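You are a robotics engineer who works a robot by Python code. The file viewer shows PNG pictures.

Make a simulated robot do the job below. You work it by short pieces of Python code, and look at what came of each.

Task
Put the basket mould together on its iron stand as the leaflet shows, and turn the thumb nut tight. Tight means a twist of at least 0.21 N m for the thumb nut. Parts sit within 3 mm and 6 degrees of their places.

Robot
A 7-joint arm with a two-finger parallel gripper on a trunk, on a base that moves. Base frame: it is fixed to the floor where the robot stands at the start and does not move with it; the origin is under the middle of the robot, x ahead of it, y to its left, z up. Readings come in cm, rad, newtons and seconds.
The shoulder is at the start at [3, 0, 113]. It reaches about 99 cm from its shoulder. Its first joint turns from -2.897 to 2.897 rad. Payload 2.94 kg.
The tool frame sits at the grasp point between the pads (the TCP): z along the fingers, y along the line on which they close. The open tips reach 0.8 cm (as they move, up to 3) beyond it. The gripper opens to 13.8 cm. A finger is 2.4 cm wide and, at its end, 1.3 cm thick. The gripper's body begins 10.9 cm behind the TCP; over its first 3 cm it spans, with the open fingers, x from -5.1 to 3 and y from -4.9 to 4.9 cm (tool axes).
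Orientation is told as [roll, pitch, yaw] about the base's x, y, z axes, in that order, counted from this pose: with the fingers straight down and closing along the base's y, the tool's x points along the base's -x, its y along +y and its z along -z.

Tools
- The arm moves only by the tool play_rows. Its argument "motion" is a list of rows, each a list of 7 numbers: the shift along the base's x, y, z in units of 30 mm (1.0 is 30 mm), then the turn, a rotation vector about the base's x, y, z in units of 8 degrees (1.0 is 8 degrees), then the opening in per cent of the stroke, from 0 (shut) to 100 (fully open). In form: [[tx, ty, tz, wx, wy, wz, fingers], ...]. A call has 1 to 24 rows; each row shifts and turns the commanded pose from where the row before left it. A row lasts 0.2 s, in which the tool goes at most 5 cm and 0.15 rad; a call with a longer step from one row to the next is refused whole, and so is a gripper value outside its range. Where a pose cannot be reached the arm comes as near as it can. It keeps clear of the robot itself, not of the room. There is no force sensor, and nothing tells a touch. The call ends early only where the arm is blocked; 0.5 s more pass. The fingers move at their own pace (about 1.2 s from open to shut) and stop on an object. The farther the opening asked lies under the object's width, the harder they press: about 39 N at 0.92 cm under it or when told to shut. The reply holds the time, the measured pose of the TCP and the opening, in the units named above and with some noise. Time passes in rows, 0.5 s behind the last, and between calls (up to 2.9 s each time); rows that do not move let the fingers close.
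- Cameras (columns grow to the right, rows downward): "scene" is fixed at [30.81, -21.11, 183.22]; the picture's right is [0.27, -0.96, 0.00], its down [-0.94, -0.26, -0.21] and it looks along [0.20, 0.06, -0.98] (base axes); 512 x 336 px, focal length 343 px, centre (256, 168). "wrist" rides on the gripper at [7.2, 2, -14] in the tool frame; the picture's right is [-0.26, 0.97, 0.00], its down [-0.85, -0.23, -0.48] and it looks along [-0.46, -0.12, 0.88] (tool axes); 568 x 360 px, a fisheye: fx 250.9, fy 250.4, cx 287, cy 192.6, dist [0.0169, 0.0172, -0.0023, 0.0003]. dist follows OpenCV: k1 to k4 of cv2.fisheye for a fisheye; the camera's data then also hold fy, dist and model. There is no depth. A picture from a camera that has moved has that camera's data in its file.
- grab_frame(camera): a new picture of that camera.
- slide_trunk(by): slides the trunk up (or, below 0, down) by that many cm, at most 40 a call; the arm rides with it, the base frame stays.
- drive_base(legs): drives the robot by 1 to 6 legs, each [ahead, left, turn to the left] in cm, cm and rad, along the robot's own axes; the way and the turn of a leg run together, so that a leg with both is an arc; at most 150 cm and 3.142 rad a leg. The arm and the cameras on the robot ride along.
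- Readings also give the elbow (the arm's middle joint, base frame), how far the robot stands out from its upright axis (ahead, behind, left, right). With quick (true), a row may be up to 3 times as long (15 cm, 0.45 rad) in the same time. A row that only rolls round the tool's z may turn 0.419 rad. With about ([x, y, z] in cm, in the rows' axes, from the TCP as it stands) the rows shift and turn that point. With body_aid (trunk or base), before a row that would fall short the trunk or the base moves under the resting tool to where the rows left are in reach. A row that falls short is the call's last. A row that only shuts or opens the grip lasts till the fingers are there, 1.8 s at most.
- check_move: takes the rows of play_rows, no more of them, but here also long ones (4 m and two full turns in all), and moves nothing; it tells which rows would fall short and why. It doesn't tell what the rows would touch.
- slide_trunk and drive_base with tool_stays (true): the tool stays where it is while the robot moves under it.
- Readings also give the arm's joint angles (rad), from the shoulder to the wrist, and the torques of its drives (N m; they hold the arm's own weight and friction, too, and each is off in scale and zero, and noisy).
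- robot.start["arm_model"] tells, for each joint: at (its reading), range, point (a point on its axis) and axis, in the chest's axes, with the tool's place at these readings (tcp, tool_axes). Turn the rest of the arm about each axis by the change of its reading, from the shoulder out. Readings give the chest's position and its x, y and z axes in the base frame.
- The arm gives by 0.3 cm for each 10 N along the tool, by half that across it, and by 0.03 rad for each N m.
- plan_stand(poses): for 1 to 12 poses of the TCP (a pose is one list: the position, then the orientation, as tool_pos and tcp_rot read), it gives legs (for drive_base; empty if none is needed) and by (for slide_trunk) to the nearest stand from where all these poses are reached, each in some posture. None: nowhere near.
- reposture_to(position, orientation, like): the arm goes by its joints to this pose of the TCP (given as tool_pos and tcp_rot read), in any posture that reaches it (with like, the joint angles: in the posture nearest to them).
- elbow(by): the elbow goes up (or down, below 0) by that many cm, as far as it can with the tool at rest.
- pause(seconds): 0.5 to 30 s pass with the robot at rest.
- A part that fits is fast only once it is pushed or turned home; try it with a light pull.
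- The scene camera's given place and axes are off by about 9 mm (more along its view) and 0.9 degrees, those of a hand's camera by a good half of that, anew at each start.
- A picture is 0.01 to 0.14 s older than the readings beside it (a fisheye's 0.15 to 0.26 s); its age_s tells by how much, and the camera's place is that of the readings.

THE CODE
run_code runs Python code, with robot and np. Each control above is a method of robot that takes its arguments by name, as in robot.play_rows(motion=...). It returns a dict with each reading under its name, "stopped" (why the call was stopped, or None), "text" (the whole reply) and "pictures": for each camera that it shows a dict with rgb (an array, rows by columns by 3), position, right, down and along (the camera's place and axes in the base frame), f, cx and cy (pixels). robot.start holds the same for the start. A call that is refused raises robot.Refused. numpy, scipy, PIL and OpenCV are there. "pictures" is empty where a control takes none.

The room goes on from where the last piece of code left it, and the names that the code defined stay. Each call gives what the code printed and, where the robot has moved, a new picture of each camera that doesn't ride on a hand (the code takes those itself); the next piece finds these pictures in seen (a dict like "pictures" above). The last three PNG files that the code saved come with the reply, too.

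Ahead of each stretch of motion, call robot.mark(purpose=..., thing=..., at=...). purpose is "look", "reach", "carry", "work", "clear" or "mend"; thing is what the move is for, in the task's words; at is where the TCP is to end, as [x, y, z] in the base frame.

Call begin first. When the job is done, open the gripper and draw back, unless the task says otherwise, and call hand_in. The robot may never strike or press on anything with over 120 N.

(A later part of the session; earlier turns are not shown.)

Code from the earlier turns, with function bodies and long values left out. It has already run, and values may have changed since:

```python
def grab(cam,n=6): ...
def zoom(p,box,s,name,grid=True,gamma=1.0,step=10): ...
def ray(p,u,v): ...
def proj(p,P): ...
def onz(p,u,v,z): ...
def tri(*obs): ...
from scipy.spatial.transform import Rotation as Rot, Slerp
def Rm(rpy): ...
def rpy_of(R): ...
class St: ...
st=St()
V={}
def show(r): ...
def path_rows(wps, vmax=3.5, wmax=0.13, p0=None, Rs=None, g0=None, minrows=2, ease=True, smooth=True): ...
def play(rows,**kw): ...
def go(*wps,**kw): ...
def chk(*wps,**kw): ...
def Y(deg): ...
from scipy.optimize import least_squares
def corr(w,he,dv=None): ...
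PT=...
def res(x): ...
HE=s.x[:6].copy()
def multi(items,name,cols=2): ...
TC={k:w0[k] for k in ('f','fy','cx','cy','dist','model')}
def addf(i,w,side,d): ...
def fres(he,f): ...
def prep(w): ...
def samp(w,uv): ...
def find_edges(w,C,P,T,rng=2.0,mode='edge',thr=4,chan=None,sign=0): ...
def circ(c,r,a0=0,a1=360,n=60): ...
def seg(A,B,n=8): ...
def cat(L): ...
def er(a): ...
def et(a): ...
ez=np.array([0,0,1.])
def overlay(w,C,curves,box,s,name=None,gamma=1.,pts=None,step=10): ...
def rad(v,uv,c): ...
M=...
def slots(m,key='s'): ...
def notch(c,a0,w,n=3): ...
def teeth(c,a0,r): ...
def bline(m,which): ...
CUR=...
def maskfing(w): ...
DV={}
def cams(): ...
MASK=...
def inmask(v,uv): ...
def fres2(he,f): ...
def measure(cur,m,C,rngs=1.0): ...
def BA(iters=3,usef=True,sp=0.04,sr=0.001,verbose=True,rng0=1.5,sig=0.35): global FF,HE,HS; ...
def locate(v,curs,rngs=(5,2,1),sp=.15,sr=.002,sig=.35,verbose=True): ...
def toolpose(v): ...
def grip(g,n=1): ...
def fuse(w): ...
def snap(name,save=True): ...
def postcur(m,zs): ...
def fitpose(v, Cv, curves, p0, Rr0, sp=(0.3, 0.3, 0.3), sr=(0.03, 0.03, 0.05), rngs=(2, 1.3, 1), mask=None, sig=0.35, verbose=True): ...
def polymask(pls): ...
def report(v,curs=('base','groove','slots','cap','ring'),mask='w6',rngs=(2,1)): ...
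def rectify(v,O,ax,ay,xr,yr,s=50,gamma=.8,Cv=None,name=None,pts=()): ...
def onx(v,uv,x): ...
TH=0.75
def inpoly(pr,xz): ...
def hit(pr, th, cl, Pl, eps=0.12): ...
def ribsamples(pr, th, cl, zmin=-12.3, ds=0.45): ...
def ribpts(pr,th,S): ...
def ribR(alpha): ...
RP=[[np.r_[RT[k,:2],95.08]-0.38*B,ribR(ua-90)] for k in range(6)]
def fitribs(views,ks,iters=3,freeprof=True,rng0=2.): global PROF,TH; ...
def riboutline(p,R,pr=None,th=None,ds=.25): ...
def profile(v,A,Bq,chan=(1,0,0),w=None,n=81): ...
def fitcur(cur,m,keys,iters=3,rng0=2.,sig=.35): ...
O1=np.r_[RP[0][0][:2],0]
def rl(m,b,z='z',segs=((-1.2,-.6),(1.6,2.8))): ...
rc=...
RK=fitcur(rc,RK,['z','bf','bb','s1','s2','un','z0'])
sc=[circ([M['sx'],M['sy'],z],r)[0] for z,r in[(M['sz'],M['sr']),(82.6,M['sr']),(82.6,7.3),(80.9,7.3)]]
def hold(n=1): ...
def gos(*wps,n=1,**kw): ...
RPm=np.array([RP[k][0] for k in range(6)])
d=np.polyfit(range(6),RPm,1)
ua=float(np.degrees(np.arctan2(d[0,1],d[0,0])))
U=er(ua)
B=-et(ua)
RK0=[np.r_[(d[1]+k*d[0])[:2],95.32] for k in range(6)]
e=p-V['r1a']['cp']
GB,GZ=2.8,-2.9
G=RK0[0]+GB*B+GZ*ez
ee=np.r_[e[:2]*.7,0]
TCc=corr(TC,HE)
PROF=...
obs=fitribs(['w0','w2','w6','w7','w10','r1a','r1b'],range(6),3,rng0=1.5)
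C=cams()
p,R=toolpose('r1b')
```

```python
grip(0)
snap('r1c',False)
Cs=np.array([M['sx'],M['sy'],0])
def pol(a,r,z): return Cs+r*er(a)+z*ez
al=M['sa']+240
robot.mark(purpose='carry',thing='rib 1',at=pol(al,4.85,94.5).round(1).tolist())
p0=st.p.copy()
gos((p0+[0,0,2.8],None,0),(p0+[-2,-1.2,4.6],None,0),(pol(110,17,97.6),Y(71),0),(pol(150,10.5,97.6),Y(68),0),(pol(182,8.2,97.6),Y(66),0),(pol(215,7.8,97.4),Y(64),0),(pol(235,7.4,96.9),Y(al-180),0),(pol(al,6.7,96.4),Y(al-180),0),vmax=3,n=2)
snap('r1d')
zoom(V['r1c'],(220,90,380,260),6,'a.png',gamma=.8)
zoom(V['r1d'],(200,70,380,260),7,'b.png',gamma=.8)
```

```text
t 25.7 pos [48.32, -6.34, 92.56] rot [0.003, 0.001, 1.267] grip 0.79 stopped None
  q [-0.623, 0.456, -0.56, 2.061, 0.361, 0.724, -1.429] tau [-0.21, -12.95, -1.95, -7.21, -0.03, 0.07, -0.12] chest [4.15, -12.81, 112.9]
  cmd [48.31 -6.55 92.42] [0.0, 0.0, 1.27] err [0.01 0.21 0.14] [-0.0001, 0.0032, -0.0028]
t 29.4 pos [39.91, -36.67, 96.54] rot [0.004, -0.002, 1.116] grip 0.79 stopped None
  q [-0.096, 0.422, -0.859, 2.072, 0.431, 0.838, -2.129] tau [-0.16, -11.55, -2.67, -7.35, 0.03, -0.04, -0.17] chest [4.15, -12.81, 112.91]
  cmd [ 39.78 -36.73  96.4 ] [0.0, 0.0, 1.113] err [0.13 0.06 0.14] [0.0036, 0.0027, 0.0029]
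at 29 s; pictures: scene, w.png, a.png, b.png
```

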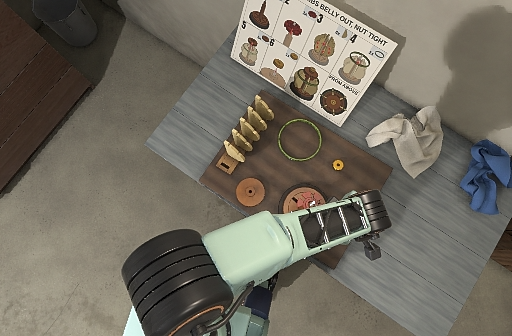

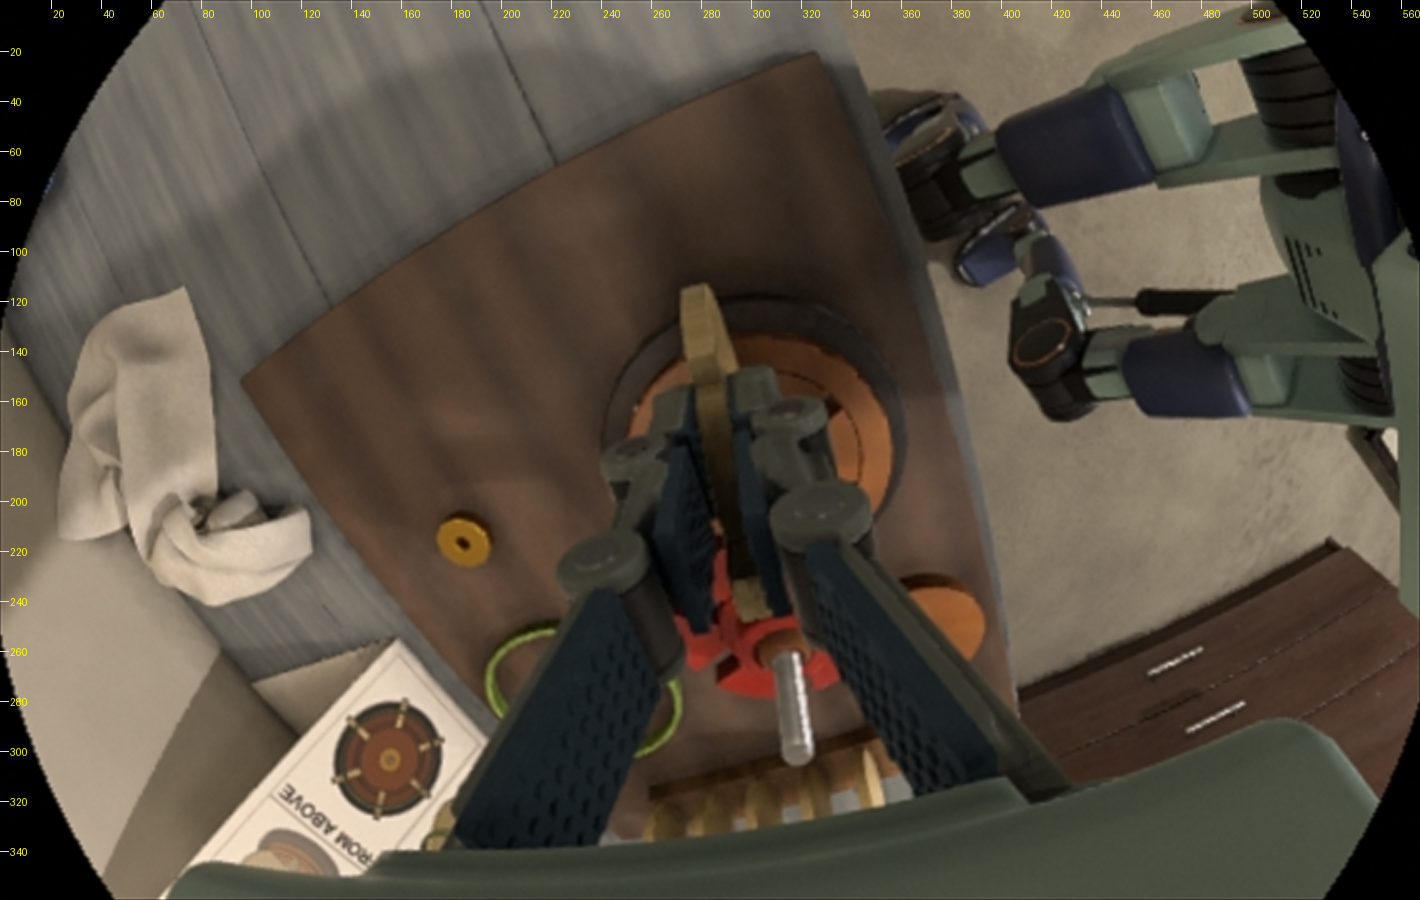

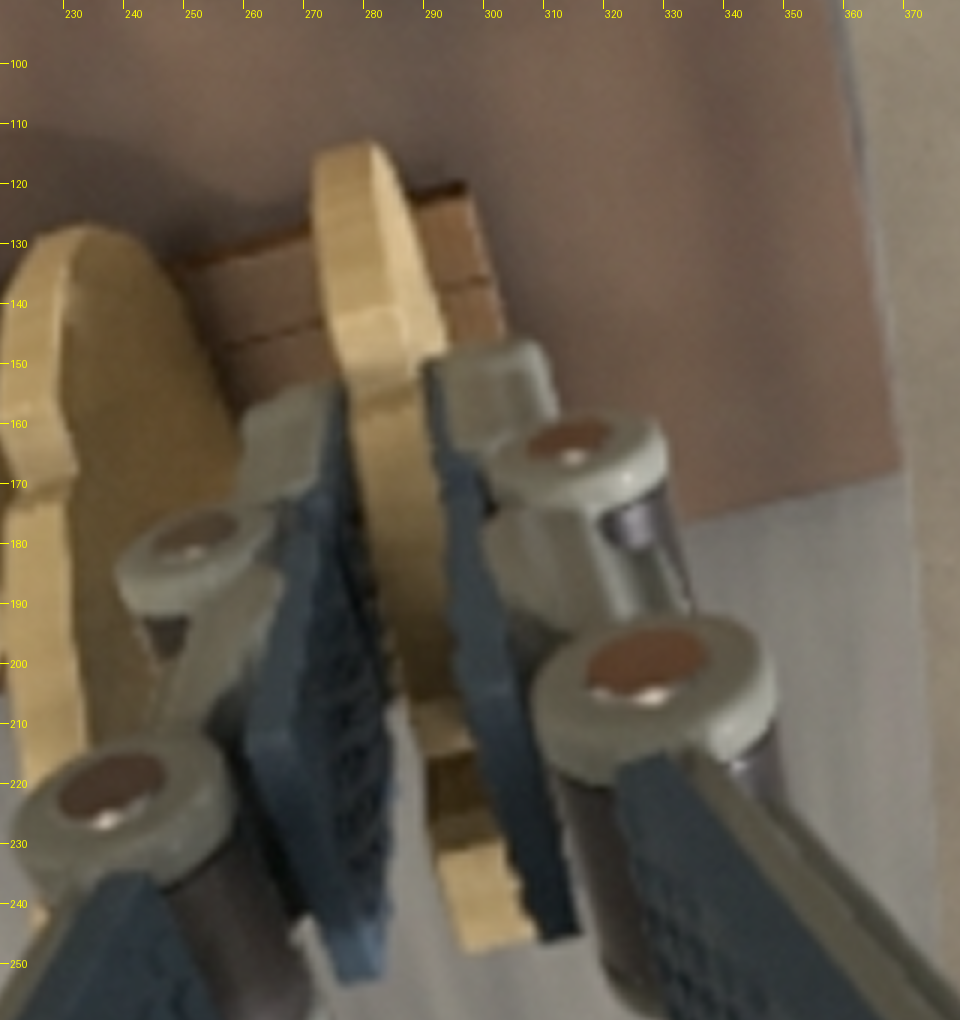

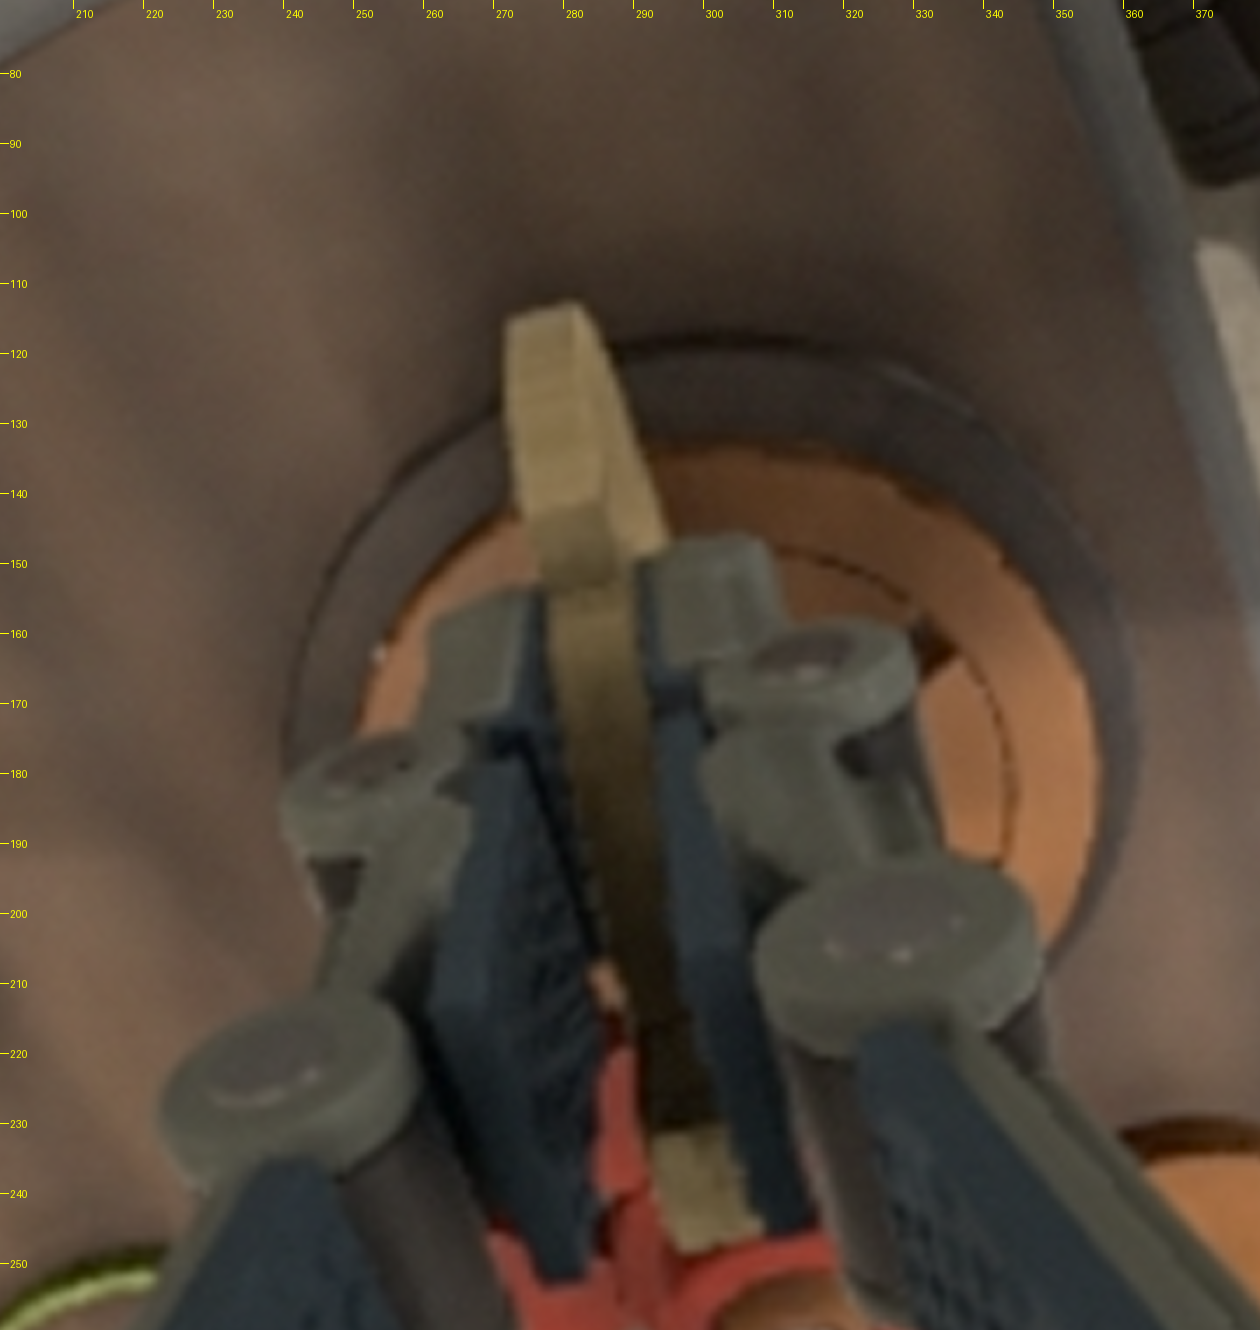

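```python
FMASK=[[(257,158),(276,150),(284,208),(283,254),(274,254),(268,243),(277,268),(262,300),(240,345),(160,345),(195,280),(219,225),(238,180)],
       [(289,148),(309,143),(332,160),(336,190),(351,205),(352,225),(425,320),(365,320),(320,258),(316,246),(307,246),(293,200)]]
BODY=[[(0,345),(150,338),(405,308),(520,283),(568,320),(568,360),(0,360)]]
RMASK=[[(268,113),(283,109),(297,148),(311,248),(294,252),(272,150)]]
HM=FMASK+BODY+RMASK
M.update(kx=M['sx'],ky=M['sy'],kz=94.88,ka=3.85,tz=100.08,tr=.38)
CUR['tip']=(lambda m:circ([m['sx'],m['sy'],m['tz']],m['tr'],n=12),dict(thr=4,rng=1.5),[])
CUR['kteeth']=(lambda m:teeth([m['kx'],m['ky'],m['kz']],m['ka'],m['rrt']),dict(chan=[1,-.5,-.3],rng=1.5),[])
CUR['knotch']=(lambda m:notch(np.array([m['kx'],m['ky'],m['kz']]),m['ka'],m['rw']),dict(chan=[1,0,0],rng=1.5),[])
CUR['khub']=(lambda m:circ([m['kx'],m['ky'],m['kz']+1.18],m['rri'],n=20),dict(thr=3,rng=1.5),[])
def rodsil(Cv,z0=96.6,z1=99.8,r=.39):
    d=np.array([M['sx'],M['sy'],0])-Cv['position'];d[2]=0;L=np.linalg.norm(d);d/=L;n=np.array([-d[1],d[0],0]);s=r/L;cth=np.sqrt(max(0,1-s*s))
    return cat([seg(Cs+r*(sg*cth*n-s*d)+z0*ez,Cs+r*(sg*cth*n-s*d)+z1*ez,10) for sg in(-1,1)])
def ribinhand(v,p0,R0_,sp=(.15,.1,.15),sr=(.01,.01,.015),mask=None,rng=1.5):
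    cl=R0_.T@(TCc['position']-p0);S=ribsamples(PROF,TH,cl,ds=.3);P,T=ribpts(PROF,TH,S)
    return fitpose(v,TCc,[((P,T),dict(chan=[1,.6,-1],thr=4,rng=rng))],p0,R0_,sp=sp,sr=sr,rngs=(1.7,1.2,1),mask=mask)
p,R=toolpose('r1b');h0,hR0_=R.T@(RP[0][0]-p),R.T@RP[0][1]
fm2=polymask([[(257,158),(275,150),(281,208),(280,254),(230,254)],[(289,148),(309,143),(351,205),(352,250),(307,246),(293,200)]])
Rflat=np.diag([1.,-1,-1])
for v in['r1b','r1c','r1d']:
    h,hR,E=ribinhand(v,h0,hR0_,mask=fm2 if v!='r1b' else polymask(MASK['r1b']));print(v,h,np.degrees(Rot.from_matrix(hR@Rflat.T).as_rotvec()),'foot',h+hR@[1.2,0,-14],'notch level',h+hR@[0,0,-4])
MASK['r1d']=HM
Cv=locate('r1d',['base','groove','nut','ring','cap','tip'],rngs=(2,1),sp=.08,sr=.0015)
p,R=toolpose('r1d');print(p,p-V['r1d']['cp'],np.round(rpy_of(R),4).tolist())
overlay(V['r1d'],Cv,[CUR[k][0](M)[0] for k in['base','groove','nut','ring','cap','tip','kteeth','knotch','khub','slots']]+[rodsil(Cv)[0],riboutline(p+R@h,R@hR)],(170,100,400,320),6,'a.png',gamma=.8,pts=E)
overlay(V['r1d'],Cv,[CUR[k][0](M)[0] for k in['tip','kteeth','knotch','khub']]+[rodsil(Cv)[0]],(260,210,350,315),12,'b.png',gamma=.8)
```

```text
fit dx [-0.   -0.01  0.  ] [ 0.02 -0.03 -0.  ] sd [0.06 0.01 0.07] [0.08 0.33 0.1 ] n 88 med 0.1
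r1b [-2.76 -0.06 -2.64] [ 0.16  0.02 -0.45] foot [-1.55 -0.11 11.36] notch level [-2.76 -0.07  1.36]
fit dx [-0.    0.13 -0.  ] [ 0.31  0.01 -0.13] sd [0.06 0.02 0.08] [0.12 0.39 0.24] n 48 med 0.1
r1c [-2.75  0.08 -2.65] [ 0.45  0.06 -0.58] foot [-1.54 -0.05 11.35] notch level [-2.75  0.04  1.35]
fit dx [-0.01  0.12 -0.17] [ 0.1   0.36 -0.08] sd [0.06 0.02 0.08] [0.12 0.39 0.25] n 48 med 0.13
r1d [-2.77  0.06 -2.81] [ 0.24  0.41 -0.54] foot [-1.47 -0.01 11.18] notch level [-2.74  0.05  1.19]
r1d dv [ 0.04 -0.05 -0.03] [-0.64  1.05 -1.31] n 113 med px 0.15211278249484078
[ 39.87 -36.72  96.41] [0.1  0.01 0.01] [0.0058, -0.0011, 1.1136]
at 29 s; pictures: a.png, b.png
```

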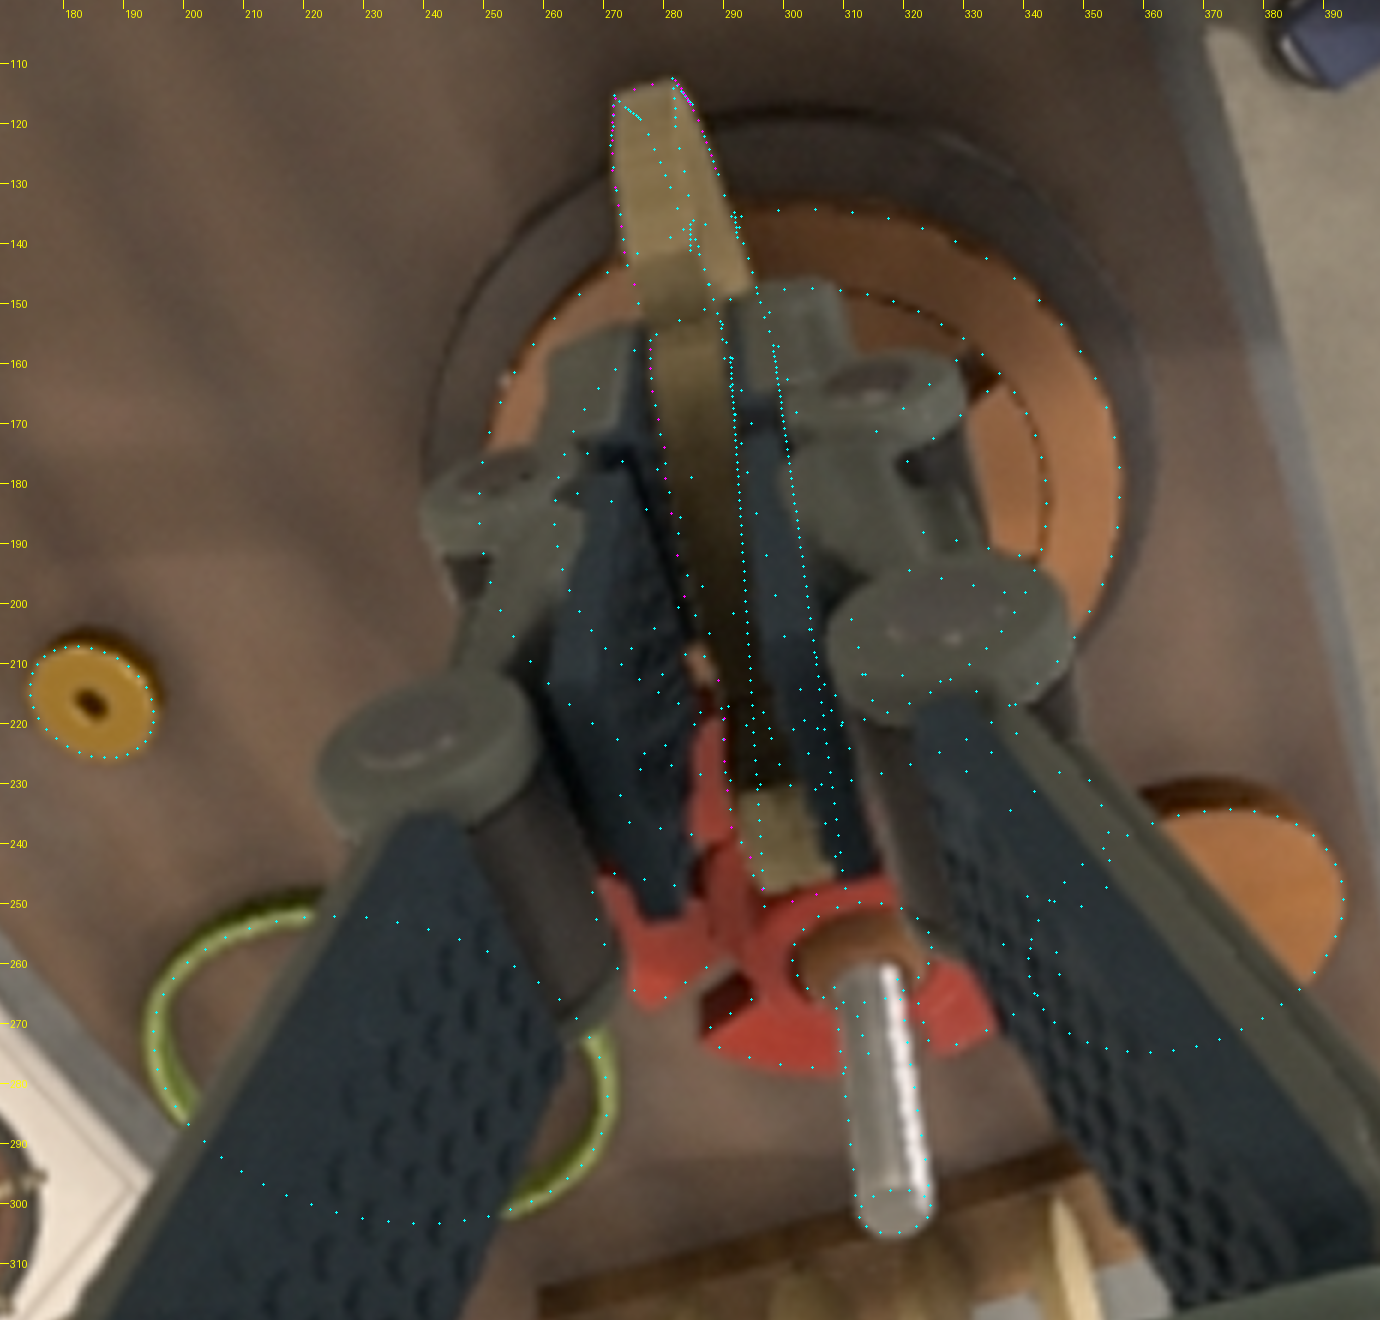

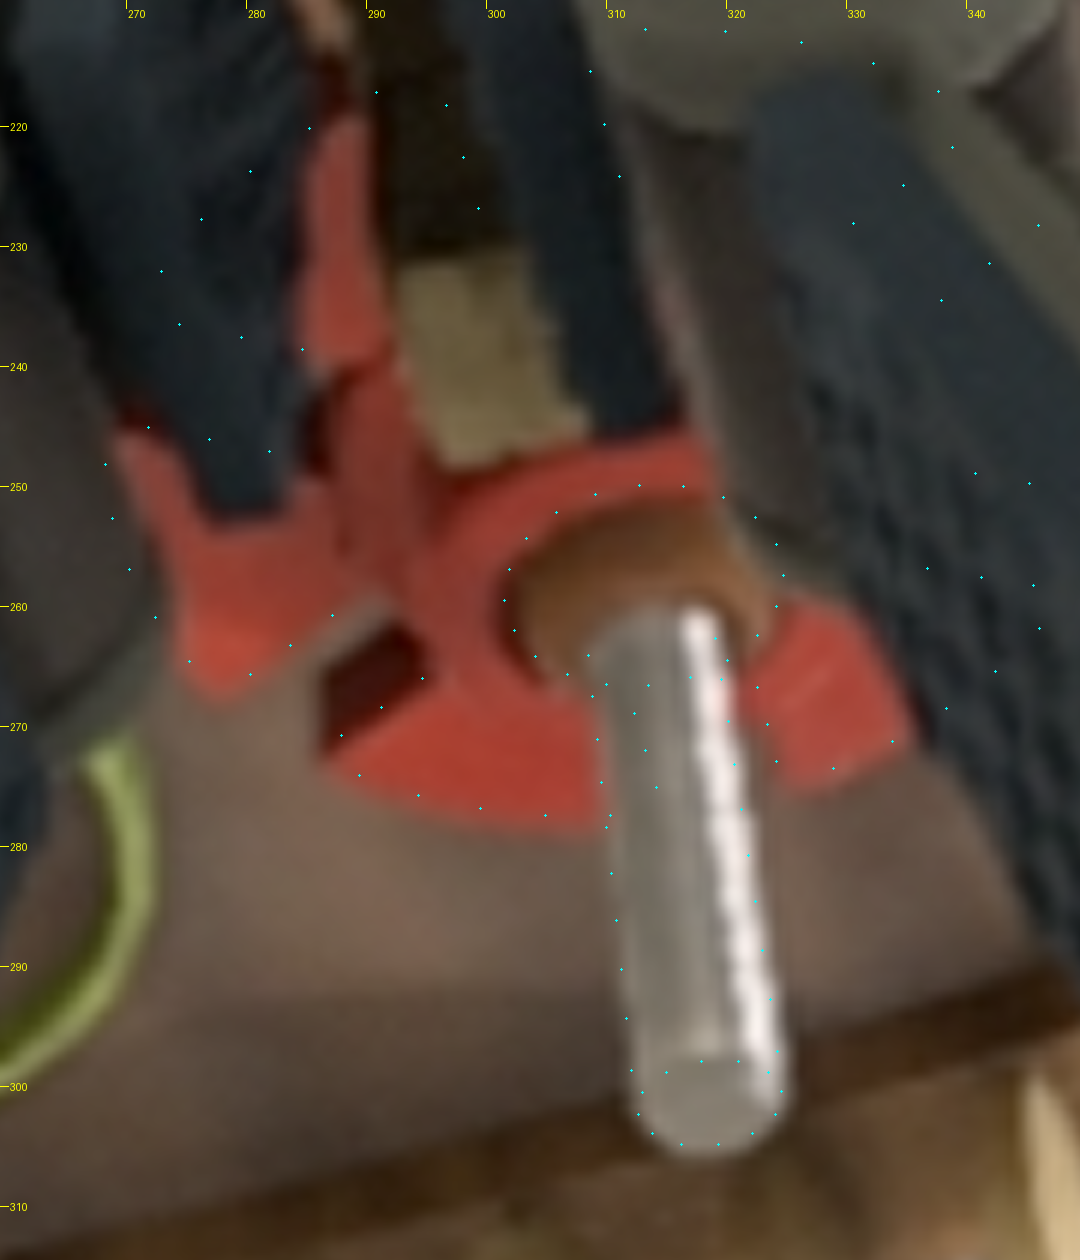

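```python
for k in['base','groove','nut','ring','cap','tip']: CUR[k][2].append('r1d')
CUR['tip'][2].extend(['w6','w7','w10'])
MASK['w7t']=[]
_in=inmask
def measure(cur,m,C,rngs=1.0):
    obs=[]
    for k,(f,kw,views) in cur.items():
        P,T=f(m)
        for v in views:
            kw2=dict(kw);kw2['rng']=kw.get('rng',2.)*rngs
            ok,e,n=find_edges(V[v],C[v],P,T,**kw2)
            if not(k=='tip' and v[0]=='w'): ok&=~inmask(v,e)
            if ok.any(): obs.append((k,v,np.where(ok)[0],e[ok],n[ok]))
    return obs
PT['bnr']['r1d']=(326,20.7);PT['bfr']['r1d']=(96,151.7);PT['lp']['r1d']=(155.5,303.7)
BA(2,sp=.08,sr=.0015,rng0=1)
TCc=corr(TC,HE);Cs=np.array([M['sx'],M['sy'],0])
MASK['r1dk']=HM+[[(308,258),(322,258),(326,306),(311,306)]]
V['r1dk']=V['r1d'];DV['r1dk']=DV['r1d']
kc={k:(CUR[k][0],CUR[k][1],['r1dk']) for k in['kteeth','knotch','khub']}
mk=fitcur(kc,M,['kx','ky','ka'],rng0=1.5)
mk=fitcur(kc,M,['kx','ky','kz','ka'],rng0=1.5)
def ribstate(v,h,hR,al):
    p,R=toolpose(v);Cs=np.array([M['sx'],M['sy'],0]);F=ribR(al)
    f=lambda q:F.T@(p+R@(h+hR@np.array(q))-Cs)
    rv=np.degrees(Rot.from_matrix(F.T@R@hR).as_rotvec())
    print(' back@notch',f([0,0,-4]),' foot back',f([0,0,-14]),' foot front',f([2.5,0,-14]),' rot(r,t,z)',rv)
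    return f,rv
h=np.array([-2.75,.07,-2.65]);hR=Rot.from_rotvec(np.radians([.33,.1,-.55])).as_matrix()@Rflat
ribstate('r1d',h,hR,M['sa']+240);
```

```text
HE [-0.02  0.61  0.85] [ 0.2  -0.06  0.23] sd [0.02 0.05 0.12] [0.05 0.05 0.06]
HS [-0.36 -0.07  0.7 ] [-0.58 -0.59  0.08]
FF [ 1.16  0.09  0.78  2.59  2.87  3.37  4.01  7.36  0.03 -0.01]
sx=42.70(0.04) sy=-30.71(0.03) sz=84.33(0.14) sr=6.17(0.01) sa=3.77(0.10) sw=0.43(0.00) sr1=4.72(0.01) rx=57.52(0.06) ry=-44.67(0.04) rz=83.36(0.15) rzt=82.18(0.15) rri=0.87(0.01) rrt=3.40(0.01) ra=43.32(0.13) rw=0.44(0.01) nx=58.19(0.06) ny=-37.22(0.03) nz=82.54(0.14) nr=1.54(0.01) nri=0.43(0.01) cx=43.31(0.04) cy=-14.29(0.04) cz=82.58(0.14) cr=4.19(0.01) czh=83.62(0.14) cri=0.46(0.01) gx=62.80(0.06) gy=-24.29(0.04) gz=82.32(0.14) gr=6.32(0.01) tz=100.10(0.13) tr=0.38(0.01)
{'tip': [42.77, -30.74, 100.08], 'lc': [70.6, -35.42, 80.46], 'lp': [75.5, -30.93, 86.02], 'bnr': [28.62, -43.14, 80.9], 'bfr': [62.04, -53.6, 80.86]}
{'w0': ([-0.03, -0.0, -0.0], [-0.8, 0.2, 1.2]), 'w1': ([0.12, -0.05, 0.0], [0.1, -0.9, -1.2]), 'w2': ([-0.03, 0.03, -0.03], [0.8, -0.1, 1.6]), 'w3': ([-0.12, 0.03, -0.04], [0.1, 0.9, 0.2]), 'w4': ([-0.06, -0.08, -0.04], [-1.3, 0.2, 0.0]), 'w6': ([0.04, -0.01, -0.09], [0.2, 0.9, 0.1]), 'w7': ([0.02, -0.03, 0.12], [-0.1, 0.9, 0.1]), 'w10': ([-0.04, 0.03, 0.01], [-0.9, -0.8, -0.0]), 'r1a': ([0.03, 0.07, 0.06], [0.7, 0.1, -1.0]), 'r1b': ([0.06, 0.05, 0.02], [0.3, -0.5, 0.4]), 'r1d': ([0.02, -0.04, -0.01], [-0.4, 0.7, -0.9])}
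base/S0:60:0.08 base/w0:55:0.18 base/w1:55:0.14 base/w2:47:0.11 base/w6:47:0.12 base/w7:36:0.22 base/w10:36:0.17 base/r1d:26:0.16 groove/S0:60:0.10 groove/w2:45:0.14 groove/w6:57:0.11 groove/w7:31:0.14 groove/w10:32:0.16 groove/r1d:16:0.17 slots/w2:31:0.12 slots/w1:39:0.10 slots/w0:40:0.14 slots/S0:42:0.11 slots/w6:48:0.12 slots/w7:20:0.13 slots/w10:18:0.16 rhole/S0:23:0.15 rhole/w2:24:0.35 rhole/w3:24:0.11 rhole/w4:24:0.30 rteeth/S0:30:0.14 rteeth/w2:30:0.10 rteeth/w3:26:0.19 rteeth/w4:18:0.07 rnotch/w2:36:0.13 rnotch/w3:36:0.15 rnotch/w4:19:0.23 nut/S0:30:0.08 nut/w0:30:0.09 nut/w1:30:0.15 nut/w2:30:0.09 nut/w3:30:0.13 nut/w4:30:0.21 nut/r1d:30:0.20 nhole/w3:12:0.08 nhole/w4:12:0.11 cap/S0:40:0.09 cap/w0:40:0.16 cap/w2:40:0.08 cap/w6:40:0.12 cap/w7:40:0.09 cap/r1a:40:0.08 cap/w10:40:0.08 cap/r1b:32:0.08 cap/r1d:16:0.09 chole/S0:10:0.08 chole/w0:10:0.15 chole/w2:10:0.17 chole/w6:10:0.07 chole/w7:10:0.14 chole/r1a:10:0.09 chole/w10:10:0.08 chole/r1b:10:0.41 ring/S0:50:0.07 ring/w0:50:0.10 ring/w1:46:0.10 ring/w2:23:0.06 ring/w3:50:0.08 ring/w4:39:0.18 ring/w6:17:0.08 ring/w7:3:0.12 ring/r1a:50:0.07 ring/w10:3:0.08 ring/r1b:50:0.09 ring/r1d:14:0.07 tip/r1d:11:0.20 tip/w6:9:0.73 tip/w7:11:0.17 tip/w10:8:0.34
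kx=42.86(0.02) ky=-30.63(0.02) ka=4.59(0.48)
kteeth/r1dk:5:0.05 knotch/r1dk:5:0.05 khub/r1dk:10:-0.12
kx=42.95(0.11) ky=-30.52(0.14) kz=94.75(0.17) ka=4.48(0.49)
kteeth/r1dk:6:0.11 knotch/r1dk:5:0.08 khub/r1dk:10:-0.06
 back@notch [ 3.89  0.03 95.09]  foot back [ 3.89  0.03 85.09]  foot front [ 6.39  0.06 85.09]  rot(r,t,z) [ 0.01 -0.02  0.61]
at 29 s; pictures: none, as the robot has not moved
```

```python
def locstand(v,mask,sp=.15,sr=.002,extra=(),rod=True,rmask=None):
    MASK[v]=mask
    for rg in (2,1.3,1):
        Cv=corr(V[v],HE,DV.get(v))
        cur=[(CUR[k][0](M),CUR[k][1]) for k in('base','groove','tip')+tuple(extra)]
        if rod: cur.append((rodsil(Cv,97.6,99.8,RODR),dict(thr=3,rng=1.5)))
        obs=[]
        for (P,T),kw in cur:
            kw=dict(kw);kw['rng']=kw.get('rng',2)*rg;ok,e,n=find_edges(V[v],Cv,P,T,**kw);ok&=~inmask(v,e);obs.append((P[ok],e[ok],n[ok]))
        P,E,N=[np.concatenate([o[i] for o in obs]) for i in range(3)]
        def rs(x):
            r=((proj(corr(V[v],HE,x),P)-E)*N).sum(1)/.35/max(1,rg/1.3);return np.r_[x/np.r_[[sp]*3,[sr]*3],np.sign(r)*np.sqrt(np.log1p(r**2))]
        s=least_squares(rs,DV.get(v,np.zeros(6)));DV[v]=s.x
    Cv=corr(V[v],HE,s.x)
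    print(v,'dv',s.x[:3],s.x[3:]*1000,[(len(o[0]),round(float(np.median(np.abs(((proj(Cv,o[0])-o[1])*o[2]).sum(1)))),2) if len(o[0]) else 0) for o in obs])
    if rod: print('  rod res',((proj(Cv,obs[-1][0])-obs[-1][1])*obs[-1][2]).sum(1))
    return Cv,E
RODR=.41
Cv,E=locstand('r1d',HM,sr=.003)
DV['r1dk']=DV['r1d'];M.update(kx=M['sx'],ky=M['sy'],kz=94.93)
mk=fitcur(kc,M,['kx','ky','kz','ka'],rng0=1.5)
mk=fitcur(kc,M,['kx','ky','ka'],rng0=1.5)
ribstate('r1d',h,hR,M['sa']+240);
p,R=toolpose('r1d')
overlay(V['r1d'],Cv,[CUR[k][0](M)[0] for k in['tip','kteeth','knotch','khub']]+[rodsil(Cv,r=RODR)[0],riboutline(p+R@h,R@hR)],(260,200,350,315),12,'b.png',gamma=.8,pts=E)
```

```text
r1d dv [ 0.03 -0.04 -0.03] [ 0.08  0.66 -0.24] [(26, 0.19), (16, 0.13), (11, 0.22), (20, 0.14)]
  rod res [ 0.05  0.05  0.14  0.07  0.    0.41  0.29  0.12  0.49  0.45 -0.08  0.01 -0.11  0.1  -0.17 -0.3  -0.17 -0.26 -0.16 -0.14]
kx=42.61(0.06) ky=-30.87(0.08) kz=95.20(0.11) ka=4.31(0.44)
kteeth/r1dk:5:0.09 knotch/r1dk:8:-0.01 khub/r1dk:11:-0.24
kx=42.81(0.02) ky=-30.67(0.02) ka=4.78(0.48)
kteeth/r1dk:5:-0.00 knotch/r1dk:7:0.00 khub/r1dk:10:-0.14
 back@notch [ 3.88  0.03 95.07]  foot back [ 3.87  0.03 85.07]  foot front [ 6.37  0.06 85.07]  rot(r,t,z) [0.   0.01 0.65]
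at 29 s; pictures: b.png
```

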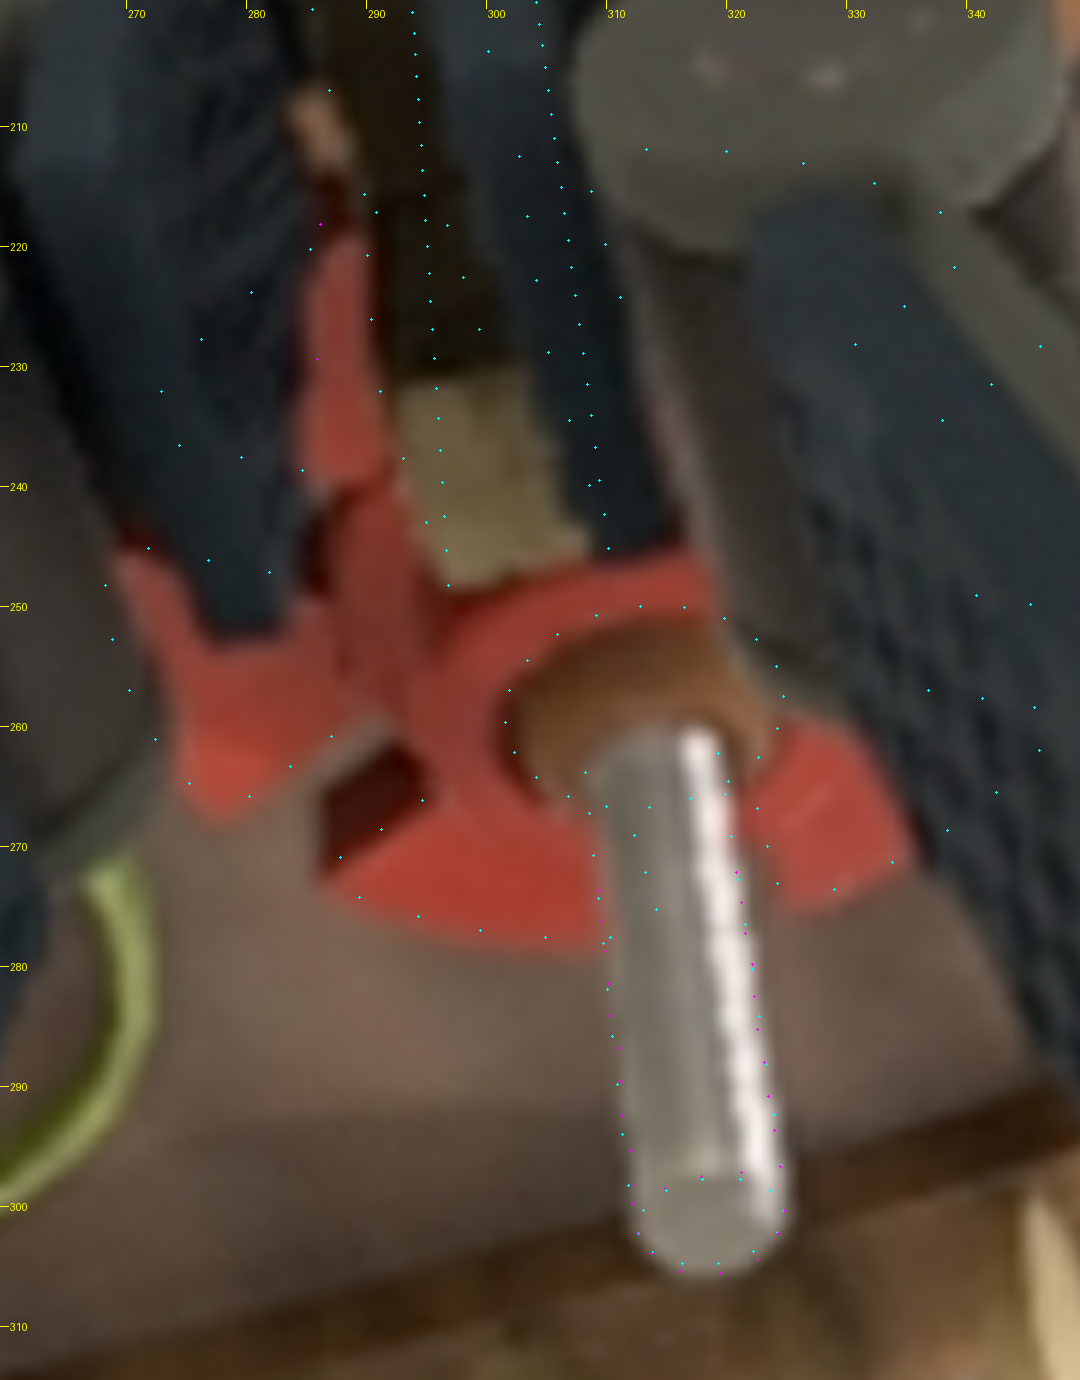

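```python
def ribtool(h,hR,al,rb,t,ztop):
    Cs=np.array([M['sx'],M['sy'],0]);F=ribR(al);R=F@hR.T
    return Cs+rb*er(al)+t*et(al)+ztop*ez-R@h,R
def rel(v,p,R):
    pv,Rv=toolpose(v);return V[v]['cp']+p-pv,R@Rv.T@V[v]['cR']
al=M['sa']+240
robot.mark(purpose='work',thing='rib 1',at=pol(al,4.85,94.5).round(1).tolist())
a=rel('r1d',*ribtool(h,hR,al,3.65,.09,99.0));b=rel('r1d',*ribtool(h,hR,al,3.2,.09,98.95))
print(a[0]-st.p,b[0]-st.p)
gos((*a,0),(*b,0),vmax=.35,n=2,ease=False)
snap('r1e')
Cv,E=locstand('r1e',HM,sr=.003);ribstate('r1e',h,hR,al);p,R=toolpose('r1e')
overlay(V['r1e'],Cv,[CUR[k][0](M)[0] for k in['tip','kteeth','knotch','khub']]+[rodsil(Cv,r=RODR)[0],riboutline(p+R@h,R@hR)],(260,200,350,315),12,'b.png',gamma=.8,pts=E)
```

```text
[ 0.12  0.19 -0.07] [ 0.32  0.59 -0.12]
t 30.3 pos [40.38, -36.16, 96.24] rot [0.006, 0.0, 1.105] grip 0.79 stopped None
  q [-0.108, 0.424, -0.857, 2.075, 0.433, 0.834, -2.107] tau [0.3, -10.77, -2.42, -7.75, 0.03, 0.11, -0.12] chest [4.15, -12.81, 112.91]
  cmd [ 40.1  -36.14  96.28] [0.0, 0.0, 1.102] err [ 0.28 -0.02 -0.04] [0.0028, 0.0053, 0.0031]
r1e dv [-0.13 -0.02 -0.11] [-0.2  -2.25  0.49] [(28, 0.28), (19, 0.17), (11, 0.21), (20, 0.26)]
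  rod res [ 0.22  0.3   0.46  0.   -0.06  0.29  0.31  0.02  0.14  0.45  0.03 -0.22 -0.24 -0.06 -0.27 -0.03 -0.32 -0.45 -0.29 -0.35]
 back@notch [ 3.2   0.06 94.88]  foot back [ 3.19  0.09 84.88]  foot front [ 5.69  0.1  84.88]  rot(r,t,z) [0.16 0.   0.15]
at 30 s; pictures: scene, w.png, b.png
```

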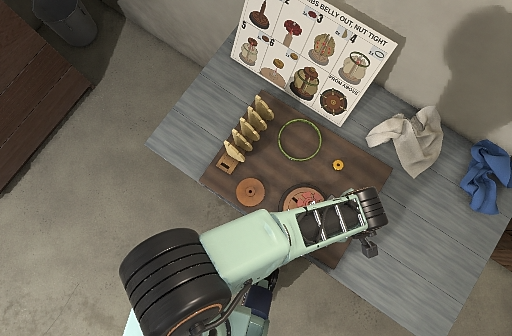

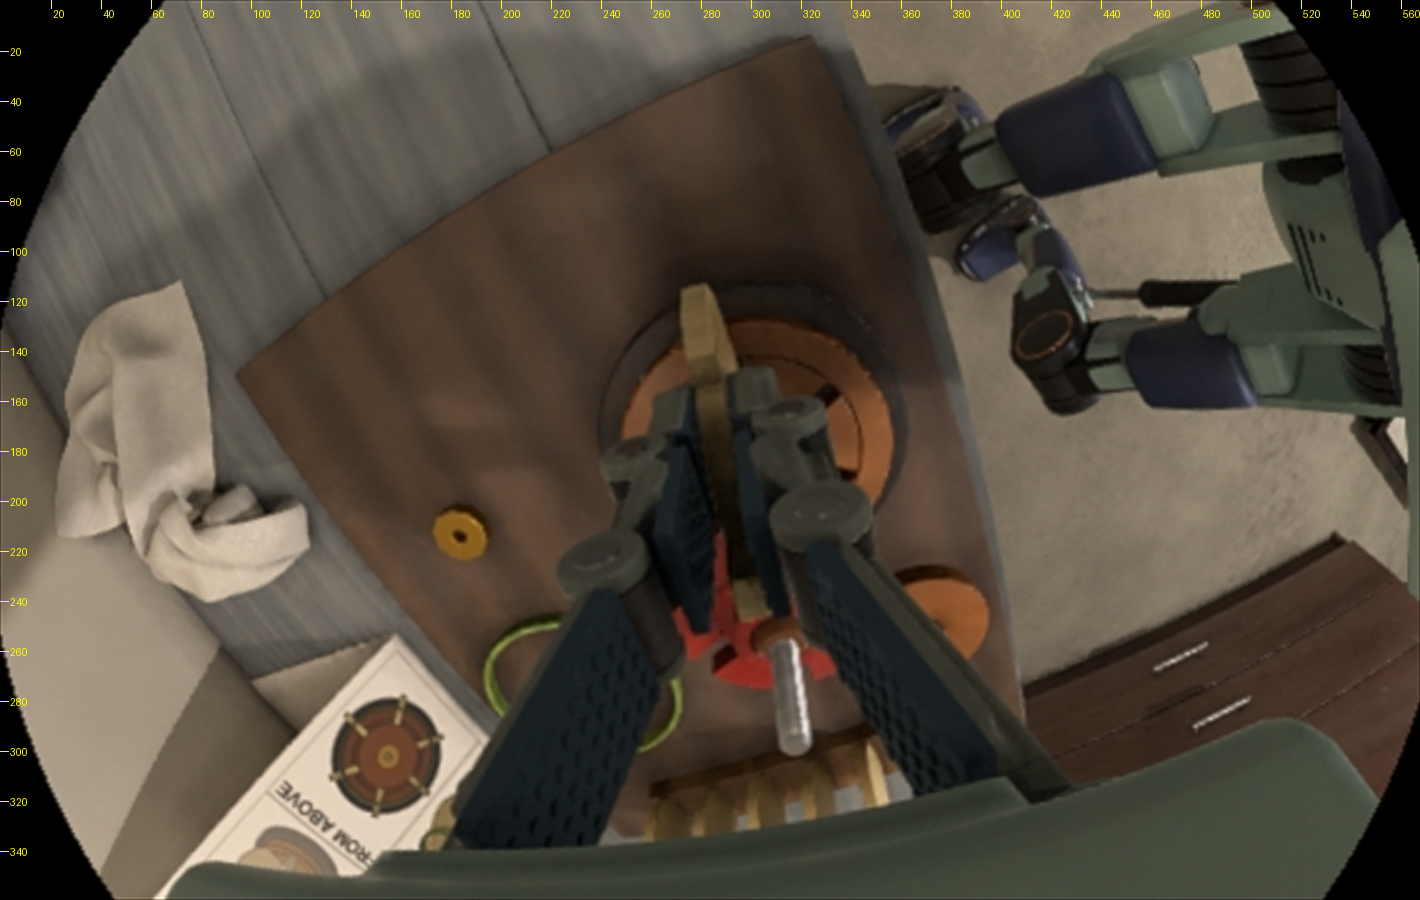

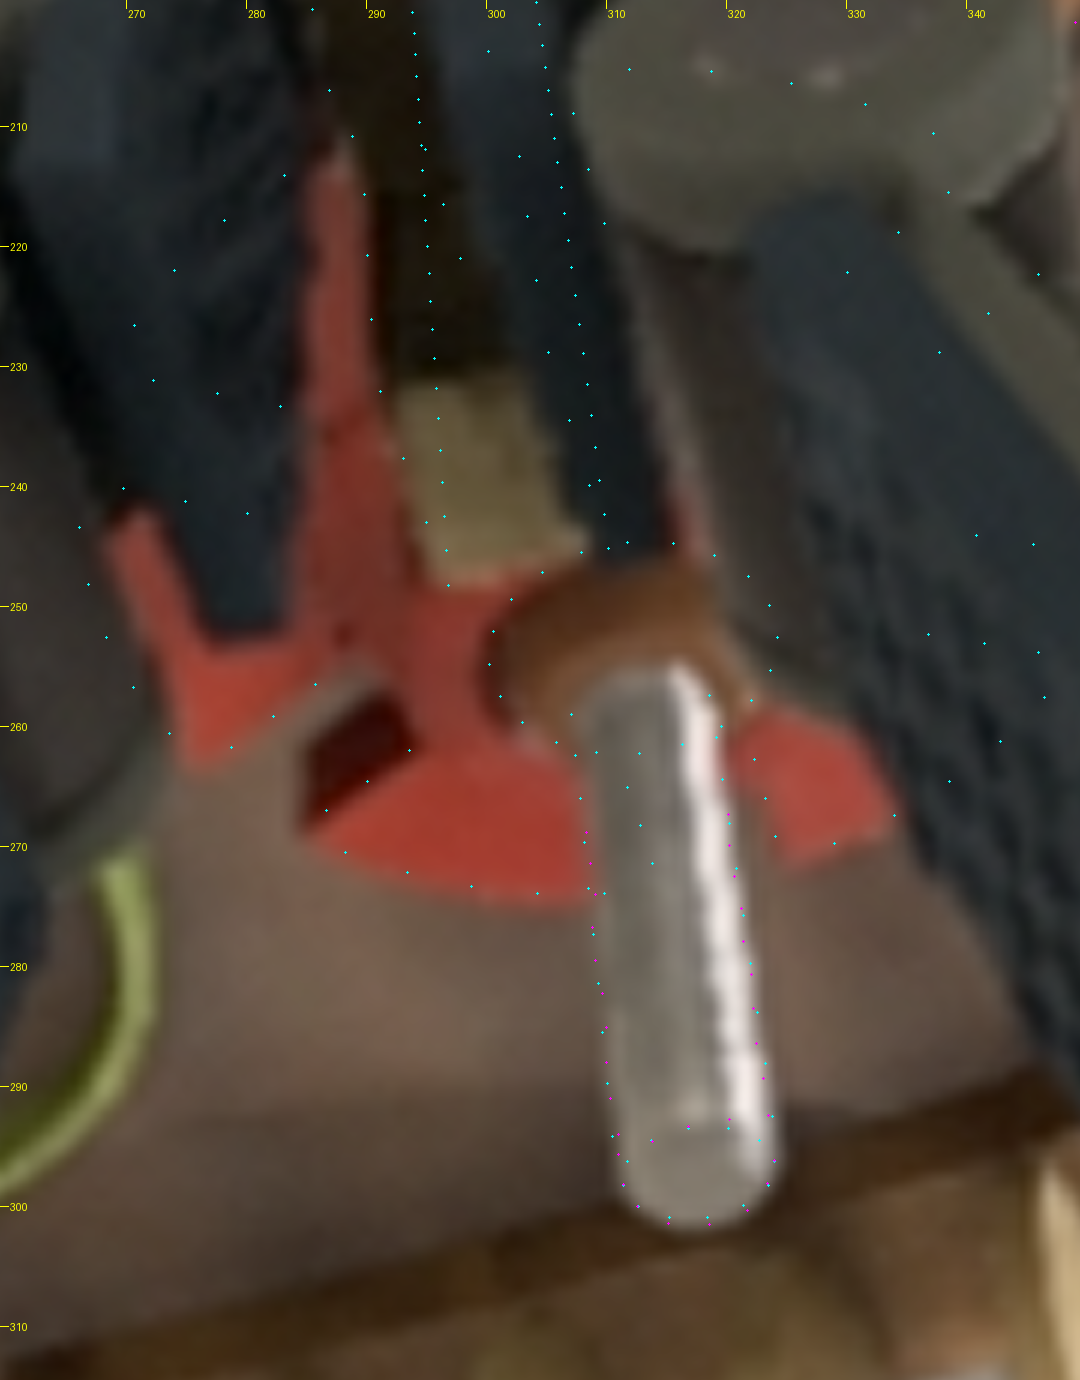

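```python
a=rel('r1e',*ribtool(h,hR,al,2.1,.0,98.8))
print(a[0]-st.p)
gos((*a,0),vmax=.5,n=2,ease=False)
snap('r1f')
Cv,E=locstand('r1f',HM,sr=.003,extra=('nut','cap','ring'));ribstate('r1f',h,hR,al);p,R=toolpose('r1f')
overlay(V['r1f'],Cv,[CUR[k][0](M)[0] for k in['base','groove','slots','tip','kteeth','knotch','khub']]+[rodsil(Cv,r=RODR)[0],riboutline(p+R@h,R@hR)],(235,100,365,305),7,'b.png',gamma=.8,pts=E)
```

```text
[ 0.42  1.01 -0.08]
t 31.4 pos [40.41, -35.65, 96.35] rot [0.004, 0.008, 1.096] grip 0.79 stopped None
  q [-0.157, 0.428, -0.888, 2.082, 0.438, 0.831, -2.082] tau [-3.71, -11.99, 1.43, -6.5, 1.6, 1.84, -0.23] chest [4.1, -12.91, 112.86]
  cmd [ 40.52 -35.13  96.2 ] [0.003, 0.0, 1.099] err [-0.11 -0.52  0.15] [-0.0063, 0.0046, -0.0033]
r1f dv [-0.04 -0.29 -0.24] [ 3.97 -4.53  3.46] [(24, 0.9), (19, 0.75), (7, 0.23), (30, 0.15), (19, 0.34), (14, 0.1), (20, 0.23)]
  rod res [ 0.85  0.67  0.45  0.22 -0.14  0.38  0.27  0.07  0.64  0.46 -0.01 -0.32  0.02 -0.23 -0.23 -0.13 -0.19 -0.05 -0.41 -0.09]
 back@notch [ 2.9   0.2  94.83]  foot back [ 2.94  0.24 84.83]  foot front [ 5.44  0.23 84.84]  rot(r,t,z) [ 0.22 -0.23 -0.28]
at 31 s; pictures: scene, w.png, b.png
```

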